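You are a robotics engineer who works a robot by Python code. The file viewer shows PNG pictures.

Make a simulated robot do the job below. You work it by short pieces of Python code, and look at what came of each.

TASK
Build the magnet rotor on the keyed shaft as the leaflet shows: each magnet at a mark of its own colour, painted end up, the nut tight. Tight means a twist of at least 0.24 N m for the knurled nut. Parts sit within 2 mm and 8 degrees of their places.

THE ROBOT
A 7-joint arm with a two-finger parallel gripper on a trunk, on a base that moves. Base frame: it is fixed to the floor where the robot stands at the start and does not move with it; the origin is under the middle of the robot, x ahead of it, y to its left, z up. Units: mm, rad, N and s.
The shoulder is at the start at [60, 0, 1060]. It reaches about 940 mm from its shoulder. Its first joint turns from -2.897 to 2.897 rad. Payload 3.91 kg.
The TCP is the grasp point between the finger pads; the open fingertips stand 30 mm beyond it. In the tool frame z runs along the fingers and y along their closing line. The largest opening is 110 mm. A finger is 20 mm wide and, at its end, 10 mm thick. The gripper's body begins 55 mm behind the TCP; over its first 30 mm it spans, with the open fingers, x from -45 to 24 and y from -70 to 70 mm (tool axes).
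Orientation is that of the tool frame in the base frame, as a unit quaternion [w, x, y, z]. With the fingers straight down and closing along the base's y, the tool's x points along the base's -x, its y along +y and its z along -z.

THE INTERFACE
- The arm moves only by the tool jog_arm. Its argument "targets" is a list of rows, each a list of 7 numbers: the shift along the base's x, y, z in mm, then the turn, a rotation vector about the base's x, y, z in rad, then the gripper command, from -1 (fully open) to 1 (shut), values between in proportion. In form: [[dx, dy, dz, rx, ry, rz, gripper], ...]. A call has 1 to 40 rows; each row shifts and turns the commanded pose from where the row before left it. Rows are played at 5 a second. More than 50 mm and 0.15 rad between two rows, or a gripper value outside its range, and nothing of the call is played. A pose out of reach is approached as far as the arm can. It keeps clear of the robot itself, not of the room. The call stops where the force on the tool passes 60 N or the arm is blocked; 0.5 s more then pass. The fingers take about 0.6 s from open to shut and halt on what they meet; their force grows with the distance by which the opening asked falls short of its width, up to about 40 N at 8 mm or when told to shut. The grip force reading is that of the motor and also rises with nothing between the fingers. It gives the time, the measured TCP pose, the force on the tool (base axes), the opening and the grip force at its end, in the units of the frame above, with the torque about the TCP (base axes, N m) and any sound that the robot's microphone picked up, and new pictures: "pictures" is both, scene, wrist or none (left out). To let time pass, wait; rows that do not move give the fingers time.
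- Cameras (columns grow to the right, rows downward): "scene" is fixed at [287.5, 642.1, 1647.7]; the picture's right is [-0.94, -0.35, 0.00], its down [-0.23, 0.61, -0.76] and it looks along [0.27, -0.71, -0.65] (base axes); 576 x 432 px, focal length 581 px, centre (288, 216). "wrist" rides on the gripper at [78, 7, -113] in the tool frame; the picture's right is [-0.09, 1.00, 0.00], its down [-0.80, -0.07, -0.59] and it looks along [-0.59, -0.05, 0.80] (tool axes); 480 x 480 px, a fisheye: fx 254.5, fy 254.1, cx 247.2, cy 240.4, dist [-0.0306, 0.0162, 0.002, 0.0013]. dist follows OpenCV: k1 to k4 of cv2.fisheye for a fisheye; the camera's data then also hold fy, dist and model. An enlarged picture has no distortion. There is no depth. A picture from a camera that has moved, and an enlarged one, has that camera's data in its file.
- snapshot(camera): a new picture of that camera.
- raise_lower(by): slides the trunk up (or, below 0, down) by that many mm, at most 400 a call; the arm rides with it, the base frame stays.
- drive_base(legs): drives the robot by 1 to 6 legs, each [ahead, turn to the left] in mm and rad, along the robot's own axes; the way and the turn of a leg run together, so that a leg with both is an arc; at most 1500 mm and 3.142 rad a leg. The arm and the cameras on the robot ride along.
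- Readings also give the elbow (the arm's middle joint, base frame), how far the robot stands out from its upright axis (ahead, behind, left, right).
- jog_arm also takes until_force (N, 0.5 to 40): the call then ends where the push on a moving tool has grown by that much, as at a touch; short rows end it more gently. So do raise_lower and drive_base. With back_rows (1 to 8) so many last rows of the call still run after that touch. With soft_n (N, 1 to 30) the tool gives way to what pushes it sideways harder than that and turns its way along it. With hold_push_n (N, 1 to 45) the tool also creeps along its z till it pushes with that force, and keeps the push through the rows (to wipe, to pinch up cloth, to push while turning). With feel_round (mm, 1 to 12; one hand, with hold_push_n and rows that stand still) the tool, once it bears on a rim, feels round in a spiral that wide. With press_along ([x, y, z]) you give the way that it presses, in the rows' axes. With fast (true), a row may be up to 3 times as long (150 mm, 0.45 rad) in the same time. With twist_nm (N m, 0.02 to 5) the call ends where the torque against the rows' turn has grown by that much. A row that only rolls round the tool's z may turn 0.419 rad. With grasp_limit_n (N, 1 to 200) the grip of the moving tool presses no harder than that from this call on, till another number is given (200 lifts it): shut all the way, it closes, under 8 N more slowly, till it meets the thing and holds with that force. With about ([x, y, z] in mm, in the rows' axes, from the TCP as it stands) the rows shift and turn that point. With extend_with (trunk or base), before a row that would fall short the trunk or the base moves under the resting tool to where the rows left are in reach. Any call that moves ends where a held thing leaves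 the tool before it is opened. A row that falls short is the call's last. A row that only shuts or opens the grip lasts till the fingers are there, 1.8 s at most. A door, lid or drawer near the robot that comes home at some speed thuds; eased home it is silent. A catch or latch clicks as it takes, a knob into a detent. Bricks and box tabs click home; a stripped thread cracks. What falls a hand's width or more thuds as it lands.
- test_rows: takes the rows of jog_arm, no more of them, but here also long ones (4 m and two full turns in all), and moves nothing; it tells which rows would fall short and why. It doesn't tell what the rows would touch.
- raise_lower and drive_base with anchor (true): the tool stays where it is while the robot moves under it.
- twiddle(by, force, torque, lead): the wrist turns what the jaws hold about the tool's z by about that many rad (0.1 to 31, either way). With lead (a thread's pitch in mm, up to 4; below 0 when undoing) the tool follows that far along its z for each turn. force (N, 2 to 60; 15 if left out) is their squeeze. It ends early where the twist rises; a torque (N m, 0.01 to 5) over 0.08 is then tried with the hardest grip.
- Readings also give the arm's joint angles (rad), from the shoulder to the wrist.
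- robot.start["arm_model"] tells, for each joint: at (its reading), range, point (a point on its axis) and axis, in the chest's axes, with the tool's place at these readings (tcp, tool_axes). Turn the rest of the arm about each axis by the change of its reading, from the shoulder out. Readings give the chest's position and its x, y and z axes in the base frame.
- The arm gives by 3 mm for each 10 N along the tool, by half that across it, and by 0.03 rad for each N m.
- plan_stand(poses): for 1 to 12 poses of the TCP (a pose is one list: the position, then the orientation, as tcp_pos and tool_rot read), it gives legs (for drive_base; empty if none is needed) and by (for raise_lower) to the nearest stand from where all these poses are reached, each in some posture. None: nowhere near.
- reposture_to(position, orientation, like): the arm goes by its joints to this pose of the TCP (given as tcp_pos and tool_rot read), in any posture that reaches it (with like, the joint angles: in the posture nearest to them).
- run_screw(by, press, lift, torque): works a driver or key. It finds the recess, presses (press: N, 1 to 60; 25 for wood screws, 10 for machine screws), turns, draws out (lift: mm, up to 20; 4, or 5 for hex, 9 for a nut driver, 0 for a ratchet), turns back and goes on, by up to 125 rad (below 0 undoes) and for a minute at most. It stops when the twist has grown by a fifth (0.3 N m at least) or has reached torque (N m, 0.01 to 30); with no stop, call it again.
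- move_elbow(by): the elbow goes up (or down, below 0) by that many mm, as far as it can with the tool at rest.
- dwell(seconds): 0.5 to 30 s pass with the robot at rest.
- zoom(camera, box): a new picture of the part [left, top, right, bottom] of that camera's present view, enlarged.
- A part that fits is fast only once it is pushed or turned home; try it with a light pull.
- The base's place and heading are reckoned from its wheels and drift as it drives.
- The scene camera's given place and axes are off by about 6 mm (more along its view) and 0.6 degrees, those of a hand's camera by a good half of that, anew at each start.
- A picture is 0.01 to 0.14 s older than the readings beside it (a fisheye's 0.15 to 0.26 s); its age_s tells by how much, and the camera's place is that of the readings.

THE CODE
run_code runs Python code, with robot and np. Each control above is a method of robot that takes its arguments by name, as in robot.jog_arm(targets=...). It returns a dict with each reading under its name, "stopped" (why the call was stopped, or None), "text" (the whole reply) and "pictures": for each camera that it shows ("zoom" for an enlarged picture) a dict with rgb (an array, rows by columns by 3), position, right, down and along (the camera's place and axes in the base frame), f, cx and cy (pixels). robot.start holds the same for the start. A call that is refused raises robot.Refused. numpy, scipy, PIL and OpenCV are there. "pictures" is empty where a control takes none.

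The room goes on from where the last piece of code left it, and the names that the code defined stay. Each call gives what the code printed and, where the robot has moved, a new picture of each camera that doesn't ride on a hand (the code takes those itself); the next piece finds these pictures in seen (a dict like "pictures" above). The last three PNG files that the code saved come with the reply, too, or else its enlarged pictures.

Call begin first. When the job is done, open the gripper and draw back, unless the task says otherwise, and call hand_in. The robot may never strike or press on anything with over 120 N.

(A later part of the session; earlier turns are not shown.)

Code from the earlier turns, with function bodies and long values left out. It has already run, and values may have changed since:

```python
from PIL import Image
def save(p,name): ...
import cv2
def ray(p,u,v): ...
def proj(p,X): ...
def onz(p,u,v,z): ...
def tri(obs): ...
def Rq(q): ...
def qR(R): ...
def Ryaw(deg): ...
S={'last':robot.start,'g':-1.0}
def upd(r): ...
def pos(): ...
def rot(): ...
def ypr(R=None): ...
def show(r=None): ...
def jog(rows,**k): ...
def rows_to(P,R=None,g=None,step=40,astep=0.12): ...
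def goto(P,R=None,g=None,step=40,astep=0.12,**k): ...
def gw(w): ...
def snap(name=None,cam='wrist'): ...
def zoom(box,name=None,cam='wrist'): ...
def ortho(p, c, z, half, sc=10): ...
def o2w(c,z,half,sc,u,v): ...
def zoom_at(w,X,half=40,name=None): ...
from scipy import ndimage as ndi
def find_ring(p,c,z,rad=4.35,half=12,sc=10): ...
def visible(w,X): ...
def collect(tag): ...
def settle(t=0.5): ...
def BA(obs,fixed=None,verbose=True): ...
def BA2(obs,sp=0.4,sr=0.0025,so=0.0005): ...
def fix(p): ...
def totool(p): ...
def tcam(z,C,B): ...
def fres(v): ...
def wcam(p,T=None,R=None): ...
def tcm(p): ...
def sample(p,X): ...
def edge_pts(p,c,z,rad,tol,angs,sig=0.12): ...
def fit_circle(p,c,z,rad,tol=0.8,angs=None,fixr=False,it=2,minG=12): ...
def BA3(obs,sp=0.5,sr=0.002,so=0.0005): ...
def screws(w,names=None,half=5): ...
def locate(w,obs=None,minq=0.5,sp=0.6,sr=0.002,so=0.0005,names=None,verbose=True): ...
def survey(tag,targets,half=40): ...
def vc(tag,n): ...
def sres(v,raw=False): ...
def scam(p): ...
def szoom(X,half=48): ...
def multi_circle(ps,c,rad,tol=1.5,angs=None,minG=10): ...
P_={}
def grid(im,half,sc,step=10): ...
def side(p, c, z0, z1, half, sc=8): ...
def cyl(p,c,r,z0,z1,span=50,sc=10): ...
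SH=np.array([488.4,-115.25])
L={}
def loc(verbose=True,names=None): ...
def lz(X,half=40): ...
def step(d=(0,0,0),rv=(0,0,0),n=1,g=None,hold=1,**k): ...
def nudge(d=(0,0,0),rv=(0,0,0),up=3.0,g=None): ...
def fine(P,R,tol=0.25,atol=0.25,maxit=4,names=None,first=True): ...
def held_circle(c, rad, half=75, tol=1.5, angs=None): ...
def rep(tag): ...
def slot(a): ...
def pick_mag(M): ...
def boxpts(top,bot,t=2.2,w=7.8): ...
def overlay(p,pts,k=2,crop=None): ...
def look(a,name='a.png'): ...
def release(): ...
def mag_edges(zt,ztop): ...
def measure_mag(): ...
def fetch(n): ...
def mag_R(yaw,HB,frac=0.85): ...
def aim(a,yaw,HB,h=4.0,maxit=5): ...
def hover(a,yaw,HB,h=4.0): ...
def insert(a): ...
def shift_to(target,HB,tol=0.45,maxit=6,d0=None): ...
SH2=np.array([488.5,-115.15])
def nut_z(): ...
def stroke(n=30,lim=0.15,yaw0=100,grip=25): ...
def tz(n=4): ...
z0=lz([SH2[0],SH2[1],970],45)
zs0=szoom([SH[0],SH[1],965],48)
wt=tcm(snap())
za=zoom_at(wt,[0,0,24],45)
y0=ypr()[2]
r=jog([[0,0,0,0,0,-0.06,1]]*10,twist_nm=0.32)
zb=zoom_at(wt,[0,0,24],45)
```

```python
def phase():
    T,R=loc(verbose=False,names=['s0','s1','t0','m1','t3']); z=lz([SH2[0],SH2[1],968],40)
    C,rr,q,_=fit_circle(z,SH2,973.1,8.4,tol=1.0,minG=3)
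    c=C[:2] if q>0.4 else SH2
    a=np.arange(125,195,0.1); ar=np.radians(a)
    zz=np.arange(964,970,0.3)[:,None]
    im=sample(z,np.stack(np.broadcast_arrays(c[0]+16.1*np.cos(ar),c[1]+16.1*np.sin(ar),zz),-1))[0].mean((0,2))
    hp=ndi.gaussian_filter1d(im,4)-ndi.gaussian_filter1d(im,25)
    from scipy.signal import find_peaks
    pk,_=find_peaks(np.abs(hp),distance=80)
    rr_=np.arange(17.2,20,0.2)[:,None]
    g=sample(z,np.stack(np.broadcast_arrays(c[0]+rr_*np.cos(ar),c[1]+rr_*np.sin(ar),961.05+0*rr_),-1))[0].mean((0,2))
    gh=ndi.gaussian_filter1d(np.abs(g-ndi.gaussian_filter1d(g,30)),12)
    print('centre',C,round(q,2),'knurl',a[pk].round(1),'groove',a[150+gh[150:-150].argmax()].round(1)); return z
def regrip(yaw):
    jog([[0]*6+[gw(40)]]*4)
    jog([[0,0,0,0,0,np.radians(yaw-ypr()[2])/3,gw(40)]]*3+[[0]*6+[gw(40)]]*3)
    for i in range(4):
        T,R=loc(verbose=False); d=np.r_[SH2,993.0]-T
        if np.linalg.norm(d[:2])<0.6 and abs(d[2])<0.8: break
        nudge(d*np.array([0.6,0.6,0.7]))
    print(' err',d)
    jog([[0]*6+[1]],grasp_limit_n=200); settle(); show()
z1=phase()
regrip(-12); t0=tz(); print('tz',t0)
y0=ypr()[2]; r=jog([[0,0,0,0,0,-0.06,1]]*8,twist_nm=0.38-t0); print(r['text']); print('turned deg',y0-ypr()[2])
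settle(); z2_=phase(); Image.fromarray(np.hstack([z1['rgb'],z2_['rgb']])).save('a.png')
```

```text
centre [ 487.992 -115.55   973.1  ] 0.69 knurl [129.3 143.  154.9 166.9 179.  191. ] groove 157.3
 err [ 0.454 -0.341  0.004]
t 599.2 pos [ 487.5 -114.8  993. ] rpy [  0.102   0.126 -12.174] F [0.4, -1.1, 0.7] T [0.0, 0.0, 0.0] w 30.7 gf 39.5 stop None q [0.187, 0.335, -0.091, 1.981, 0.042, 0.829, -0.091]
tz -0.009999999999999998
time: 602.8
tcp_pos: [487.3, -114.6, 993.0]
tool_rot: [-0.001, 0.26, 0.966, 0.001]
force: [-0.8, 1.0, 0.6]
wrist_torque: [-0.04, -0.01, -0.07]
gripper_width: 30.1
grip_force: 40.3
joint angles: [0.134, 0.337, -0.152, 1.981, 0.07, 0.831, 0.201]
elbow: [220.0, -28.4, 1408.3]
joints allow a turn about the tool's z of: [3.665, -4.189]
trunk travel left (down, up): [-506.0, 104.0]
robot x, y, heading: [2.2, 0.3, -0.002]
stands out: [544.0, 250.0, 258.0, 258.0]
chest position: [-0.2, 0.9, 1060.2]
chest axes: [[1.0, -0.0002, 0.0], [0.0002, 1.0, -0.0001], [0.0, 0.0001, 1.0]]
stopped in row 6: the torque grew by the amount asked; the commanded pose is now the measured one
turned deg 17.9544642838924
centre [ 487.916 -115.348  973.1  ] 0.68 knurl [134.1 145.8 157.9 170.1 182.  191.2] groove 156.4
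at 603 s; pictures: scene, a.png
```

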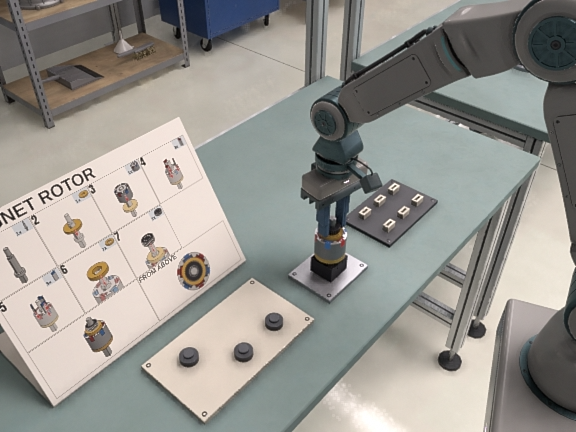

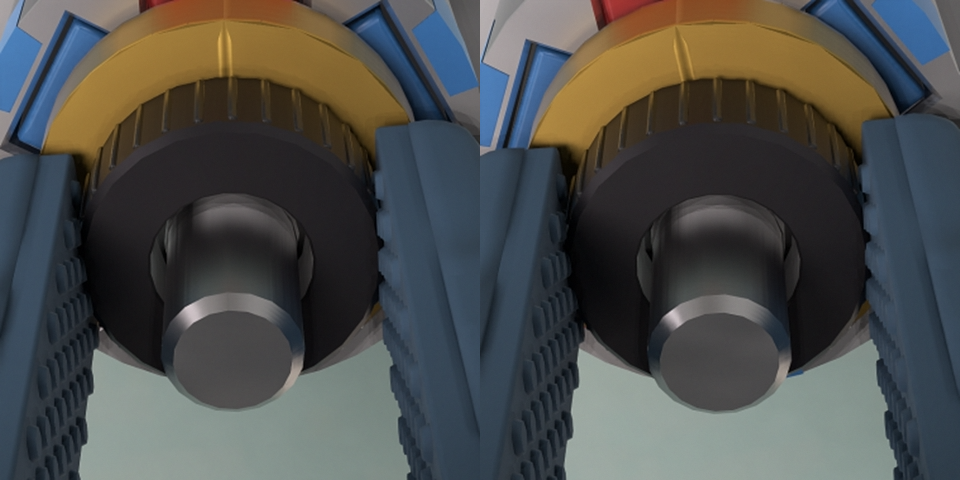

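```python
regrip(-15); t0=tz(); print('tz',t0); z1=phase()
y0=ypr()[2]; r=jog([[0,0,0,0,0,-0.06,1]]*5,twist_nm=0.28-t0); print(r['text']); print('turned deg',y0-ypr()[2])
settle(); z2_=phase(); Image.fromarray(np.hstack([z1['rgb'],z2_['rgb']])).save('a.png')
```

```text
err [ 0.331 -0.126  0.495]
t 608.2 pos [ 488.  -114.9  992.9] rpy [  0.197   0.257 -15.174] F [-0.2, -0.4, 0.2] T [0.01, 0.03, 0.02] w 30.8 gf 40.0 stop None q [0.178, 0.337, -0.101, 1.979, 0.047, 0.831, -0.04]
tz 0.0075
centre [ 488.082 -115.516  973.1  ] 0.74 knurl [133.  144.9 157.6 170.1 182.1 191.7] groove 155.3
time: 611.4
tcp_pos: [488.0, -114.6, 992.9]
tool_rot: [-0.002, 0.251, 0.968, 0.001]
force: [0.0, 0.2, 0.7]
wrist_torque: [0.05, -0.01, -0.04]
gripper_width: 30.2
grip_force: 39.8
joint angles: [0.136, 0.339, -0.15, 1.979, 0.068, 0.831, 0.187]
elbow: [218.0, -29.0, 1405.8]
joints allow a turn about the tool's z of: [3.665, -4.189]
trunk travel left (down, up): [-506.0, 104.0]
robot x, y, heading: [2.2, 0.3, -0.002]
stands out: [544.0, 250.0, 258.0, 258.0]
chest position: [-0.1, 0.9, 1060.2]
chest axes: [[1.0, 0.0001, -0.0001], [-0.0001, 1.0, -0.0001], [0.0001, 0.0001, 1.0]]
stopped in row 5: the torque grew by the amount asked; the commanded pose is now the measured one
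turned deg 13.899206100926712
centre [ 488.11 -115.28  973.1 ] 0.68 knurl [134.7 146.6 158.6 170.7 182.7 191.9] groove 157.4
at 612 s; pictures: scene, a.png
```

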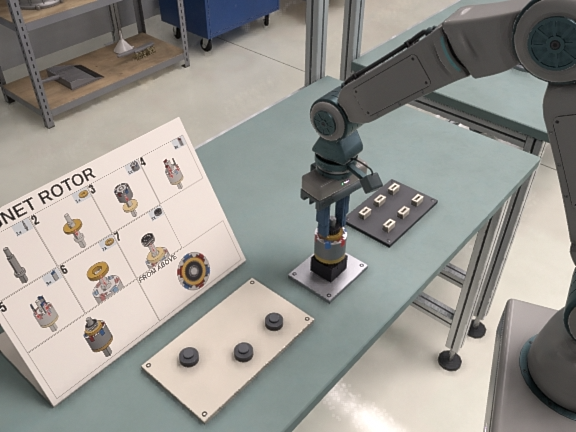

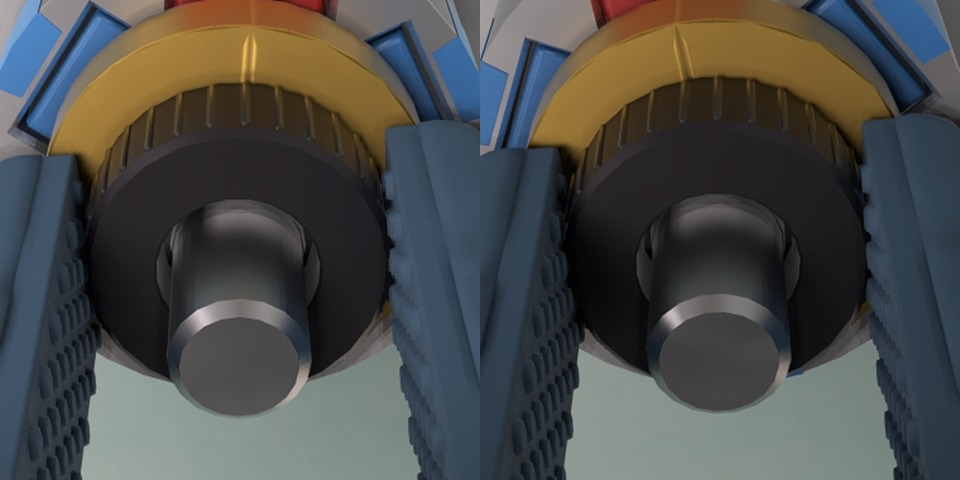

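```python
def enh(p,c,z=973.1,half=20,sc=20,top=90):
    im=ortho(p,c,z,half,sc).astype(np.float32); return np.clip((im-15)/(top-15)*255,0,255).astype(np.uint8)
Image.fromarray(np.hstack([enh(z1,[488.08,-115.5]),enh(z2_,[488.1,-115.3])])).save('a.png')
save({'rgb':enh(vc('v1','nut'),P_['nut'][0],z=872)},'b.png')
```

```text
at 612 s; pictures: a.png, b.png
```

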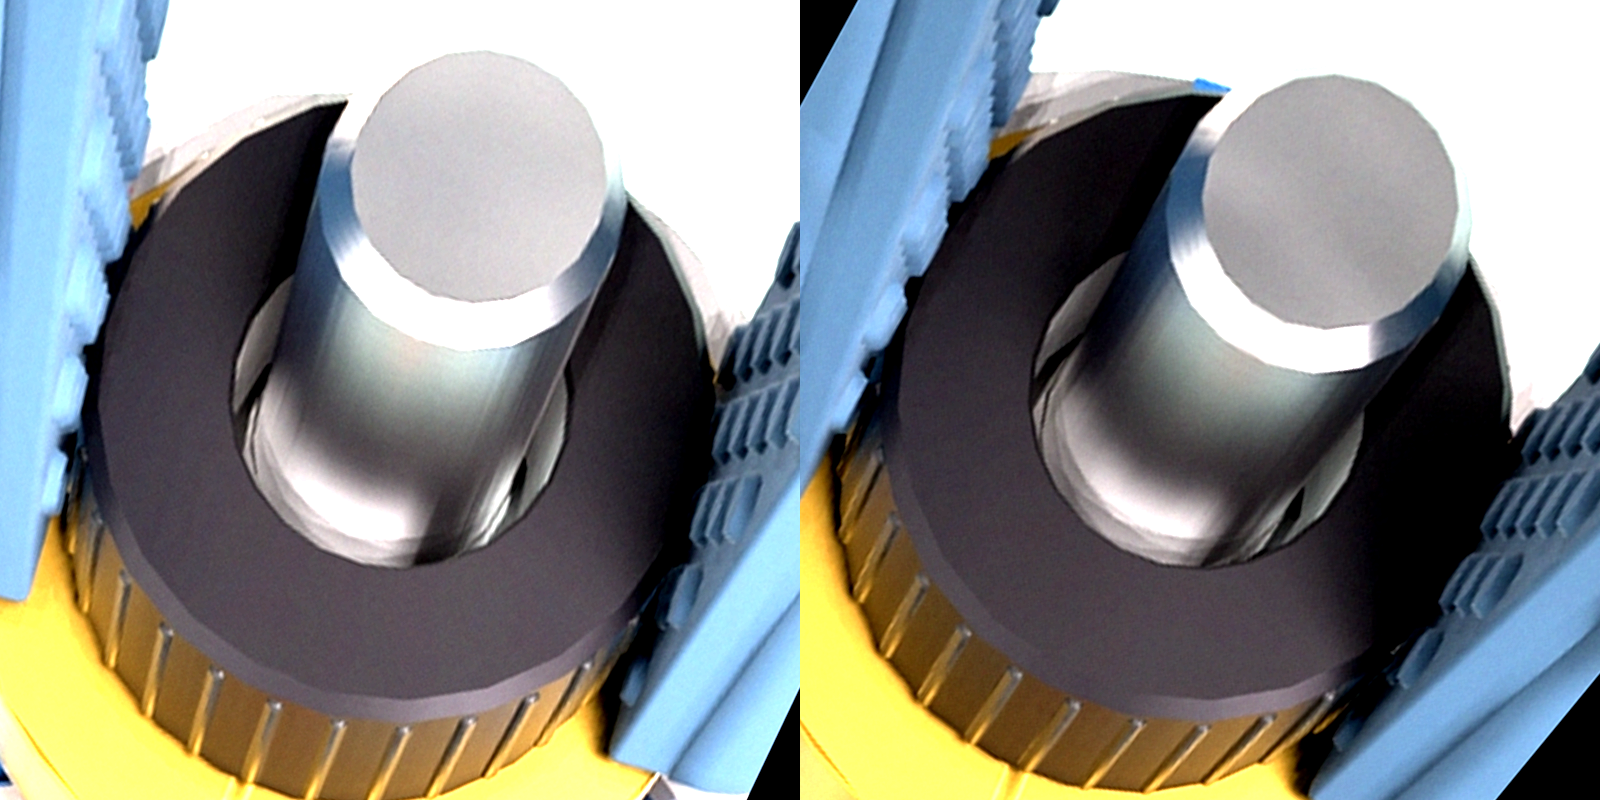

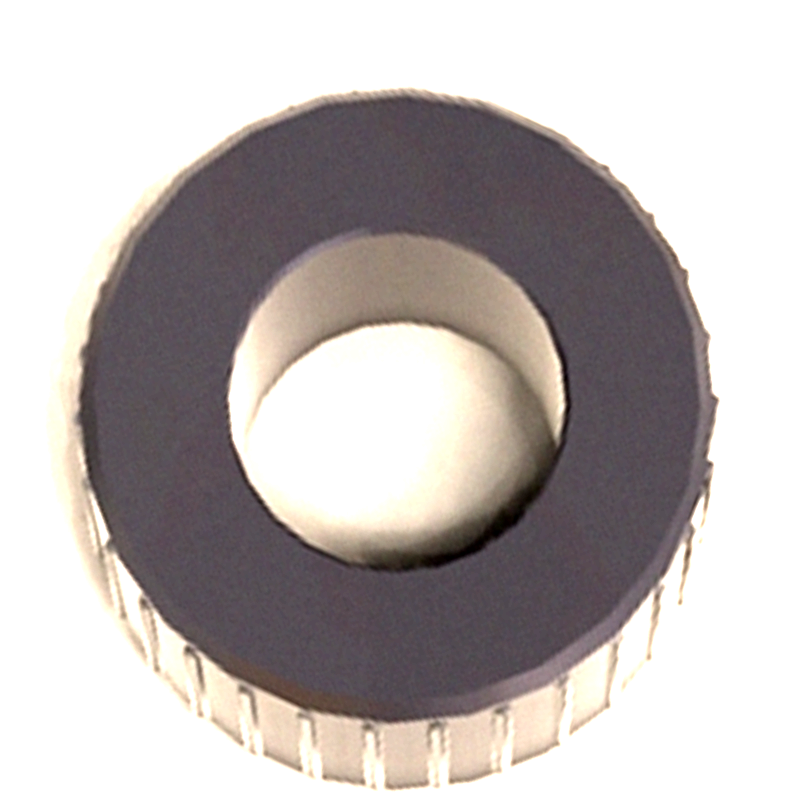

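```python
def rad_prof(p,c,z,r0,r1,angs):
    rs=np.arange(r0,r1,0.02); ar=np.radians(angs)[:,None]
    im=sample(p,np.stack(np.broadcast_arrays(c[0]+np.cos(ar)*rs,c[1]+np.sin(ar)*rs,z),-1))[0].mean(2)
    g=np.abs(ndi.gaussian_filter(im,(1.5,4),order=(0,1),mode='nearest')); j=g.argmax(1); return rs[j],im
def polyphase(angs,r,ns):
    a=np.radians(angs); out=[]
    base=np.polyval(np.polyfit(a-a.mean(),r,4),a-a.mean()); e=np.clip(r-base,-0.15,0.15)
    for n in ns:
        A=np.c_[np.cos(n*a),np.sin(n*a)]; co=np.linalg.lstsq(A,e,rcond=None)[0]
        out.append((n,round(np.hypot(*co),3),round(np.degrees(np.arctan2(co[1],co[0]))/n%(360/n),1)))
    return out
angs=np.arange(-80,80,0.5); r,_=rad_prof(vc('v1','nut'),P_['nut'][0],872,15.0,16.2,angs)
print([(int(a),float(b)) for a,b,c in polyphase(angs,r,range(16,33))])
ims=[]
for p,c in((z1,[488.08,-115.5]),(z2_,[488.1,-115.3])):
    angs=np.arange(105,205,0.25)
    r,im=rad_prof(p,c,973.1,7.9,9.0,angs); print('bore',polyphase(angs,r,(20,22,24,28)))
    r,im=rad_prof(p,c,973.1,14.3,15.45,angs); print('top',polyphase(angs,r,(20,22,24,28)))
    r,im=rad_prof(p,c,973.1,14,18,angs); ims.append(cv2.resize(np.clip((im.T-30)/45*255,0,255).astype(np.uint8),(1200,400)))
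Image.fromarray(np.vstack(ims)).save('a.png')
```

```text
[(16, 0.009), (17, 0.01), (18, 0.01), (19, 0.014), (20, 0.003), (21, 0.01), (22, 0.019), (23, 0.036), (24, 0.039), (25, 0.018), (26, 0.018), (27, 0.01), (28, 0.018), (29, 0.031), (30, 0.017), (31, 0.014), (32, 0.017)]
bore [(20, np.float64(0.025), np.float64(7.2)), (22, np.float64(0.011), np.float64(4.7)), (24, np.float64(0.006), np.float64(2.6)), (28, np.float64(0.017), np.float64(10.7))]
top [(20, np.float64(0.013), np.float64(1.5)), (22, np.float64(0.033), np.float64(2.7)), (24, np.float64(0.05), np.float64(1.1)), (28, np.float64(0.01), np.float64(7.8))]
bore [(20, np.float64(0.015), np.float64(15.2)), (22, np.float64(0.024), np.float64(0.5)), (24, np.float64(0.046), np.float64(1.0)), (28, np.float64(0.027), np.float64(1.1))]
top [(20, np.float64(0.023), np.float64(15.7)), (22, np.float64(0.015), np.float64(5.7)), (24, np.float64(0.032), np.float64(2.2)), (28, np.float64(0.028), np.float64(4.8))]
at 612 s; pictures: a.png
```

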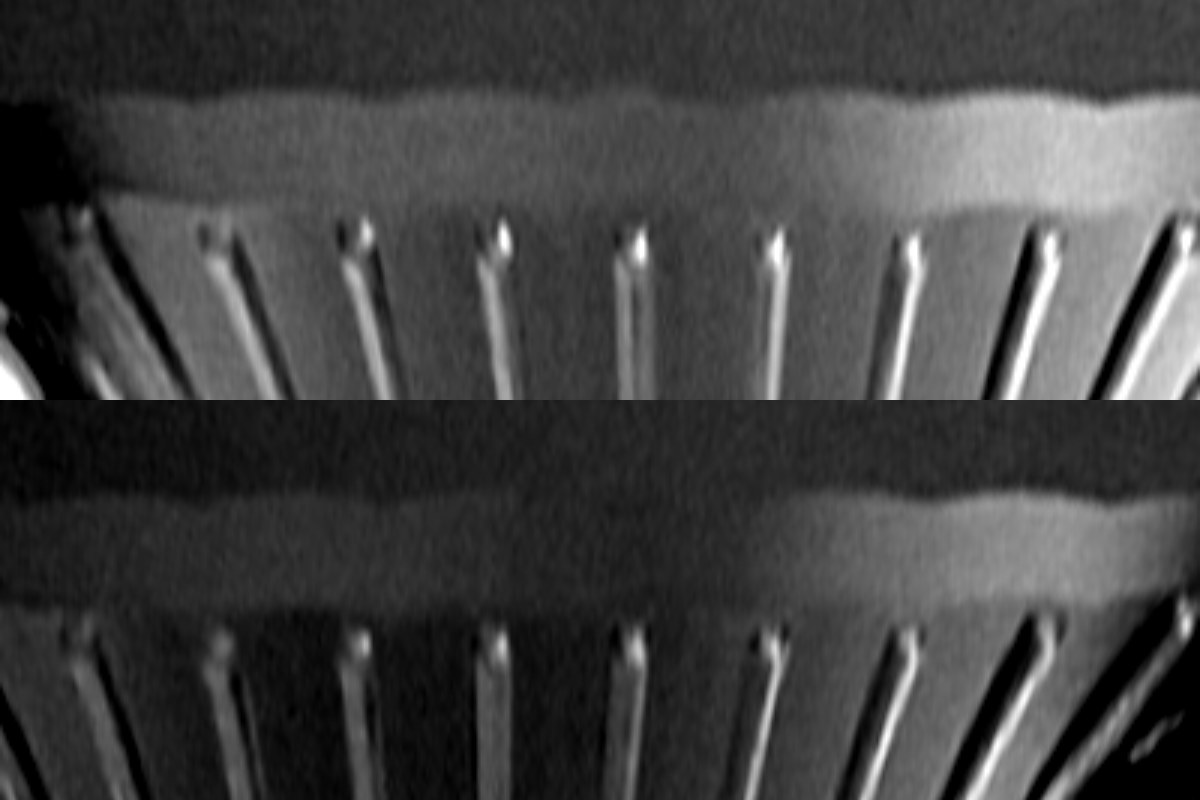

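```python
jog([[0]*6+[gw(60)]]*4); step((0,0,60),n=4,hold=0)
goto([550,-140,1050],Ryaw(-20),g=-1); settle(1)
V=survey('v7',{'core':[SH[0],SH[1],955,45]}); z=vc('v7','core')
zs=szoom([SH[0],SH[1],940],60)
print('core'); Cc,_=multi_circle([z,zs],[SH[0],SH[1],953],29,tol=1)
print('washer'); multi_circle([z,zs],[SH[0],SH[1],961],21.3,tol=0.8)
print('nut'); multi_circle([z,zs],[SH[0],SH[1],973],8.4,tol=0.8,minG=4)
print('shaft top'); multi_circle([z,zs],[SH[0],SH[1],990.5],5.6,tol=0.7)
Image.fromarray(grid(ortho(z,Cc,953,32,12),32,12)).save('a.png')
save(zs,'b.png')
Image.fromarray(np.hstack([cyl(zs,Cc,29,895,980,sc=9),cyl(zs,Cc,21.5,895,980,sc=9),cyl(zs,Cc,16,895,980,sc=9)])).save('c.png')
```

```text
loc [ 549.052 -140.331 1050.965] [  0.112  -0.158 -20.055] corr [-0.348  0.069 -0.235] [ 0.091  0.039 -0.019] m1:0.07 m2:0.20 m3:0.15 s0:0.07 s1:0.09 s2:0.07 s3:0.02 t0:0.07 t3:0.03
core
[ 488.275 -115.241  953.081] [0.056 0.056] r [28.964 29.014] q [0.978 0.767]
washer
[ 488.135 -115.284  960.916] [0.02 0.02] r [21.368 21.466] q [0.967 0.467]
nut
[ 488.246 -115.306  972.999] [0.138 0.138] r [8.456 8.555] q [0.867 0.722]
shaft top
[ 488.335 -115.449  990.071] [0.089 0.089] r [5.558 5.587] q [0.989 0.967]
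at 616 s; pictures: scene, a.png, b.png, c.png
```

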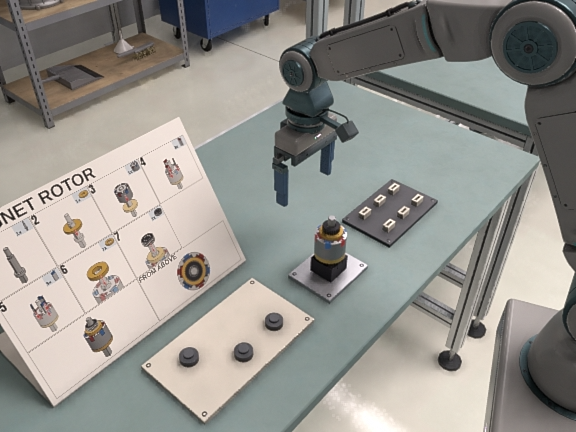

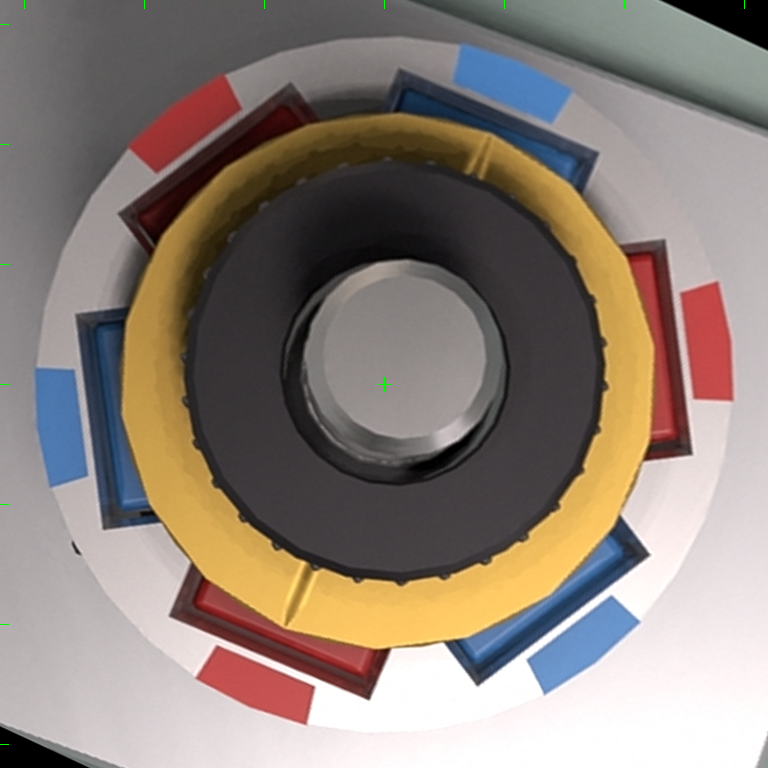

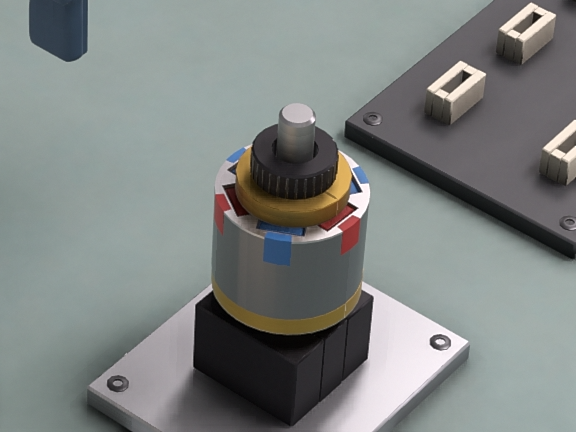

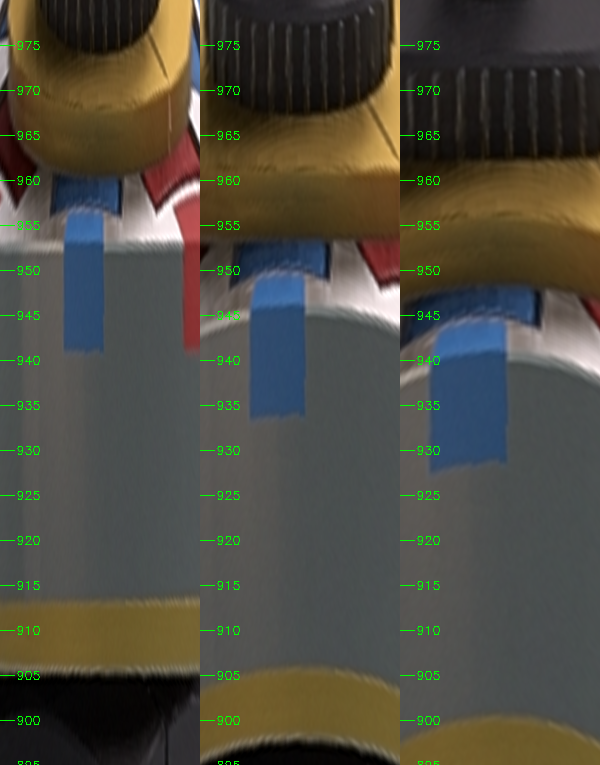

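```python
step((0,0,80),n=3,hold=0); goto([330,-230,1170],Ryaw(-10),g=-1); settle(1); show()
save(szoom([SH[0],SH[1],935],60),'a.png')
```

```text
t 620.1 pos [ 332.1 -231.7 1172. ] rpy [-0.238  0.094 -9.984] F [0.4, 0.1, -0.6] T [-0.02, 0.02, -0.05] w 110.1 gf 0.0 stop None q [0.394, -0.072, -0.291, 1.936, -0.026, 1.276, -0.503]
at 620 s; pictures: scene, a.png
```

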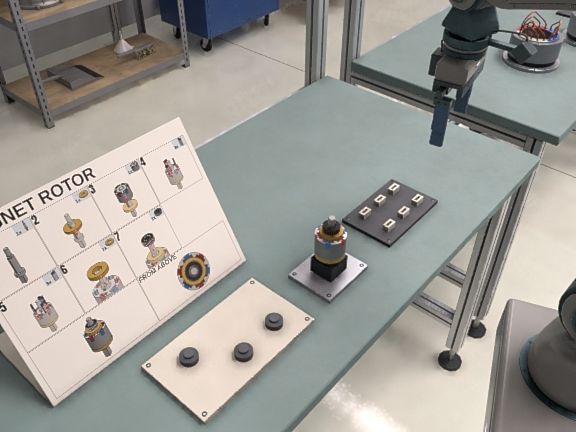

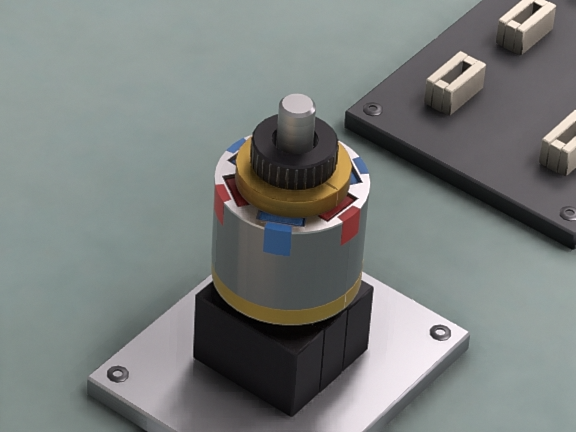

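Request:
hand_in()

```text
Handed in.
```

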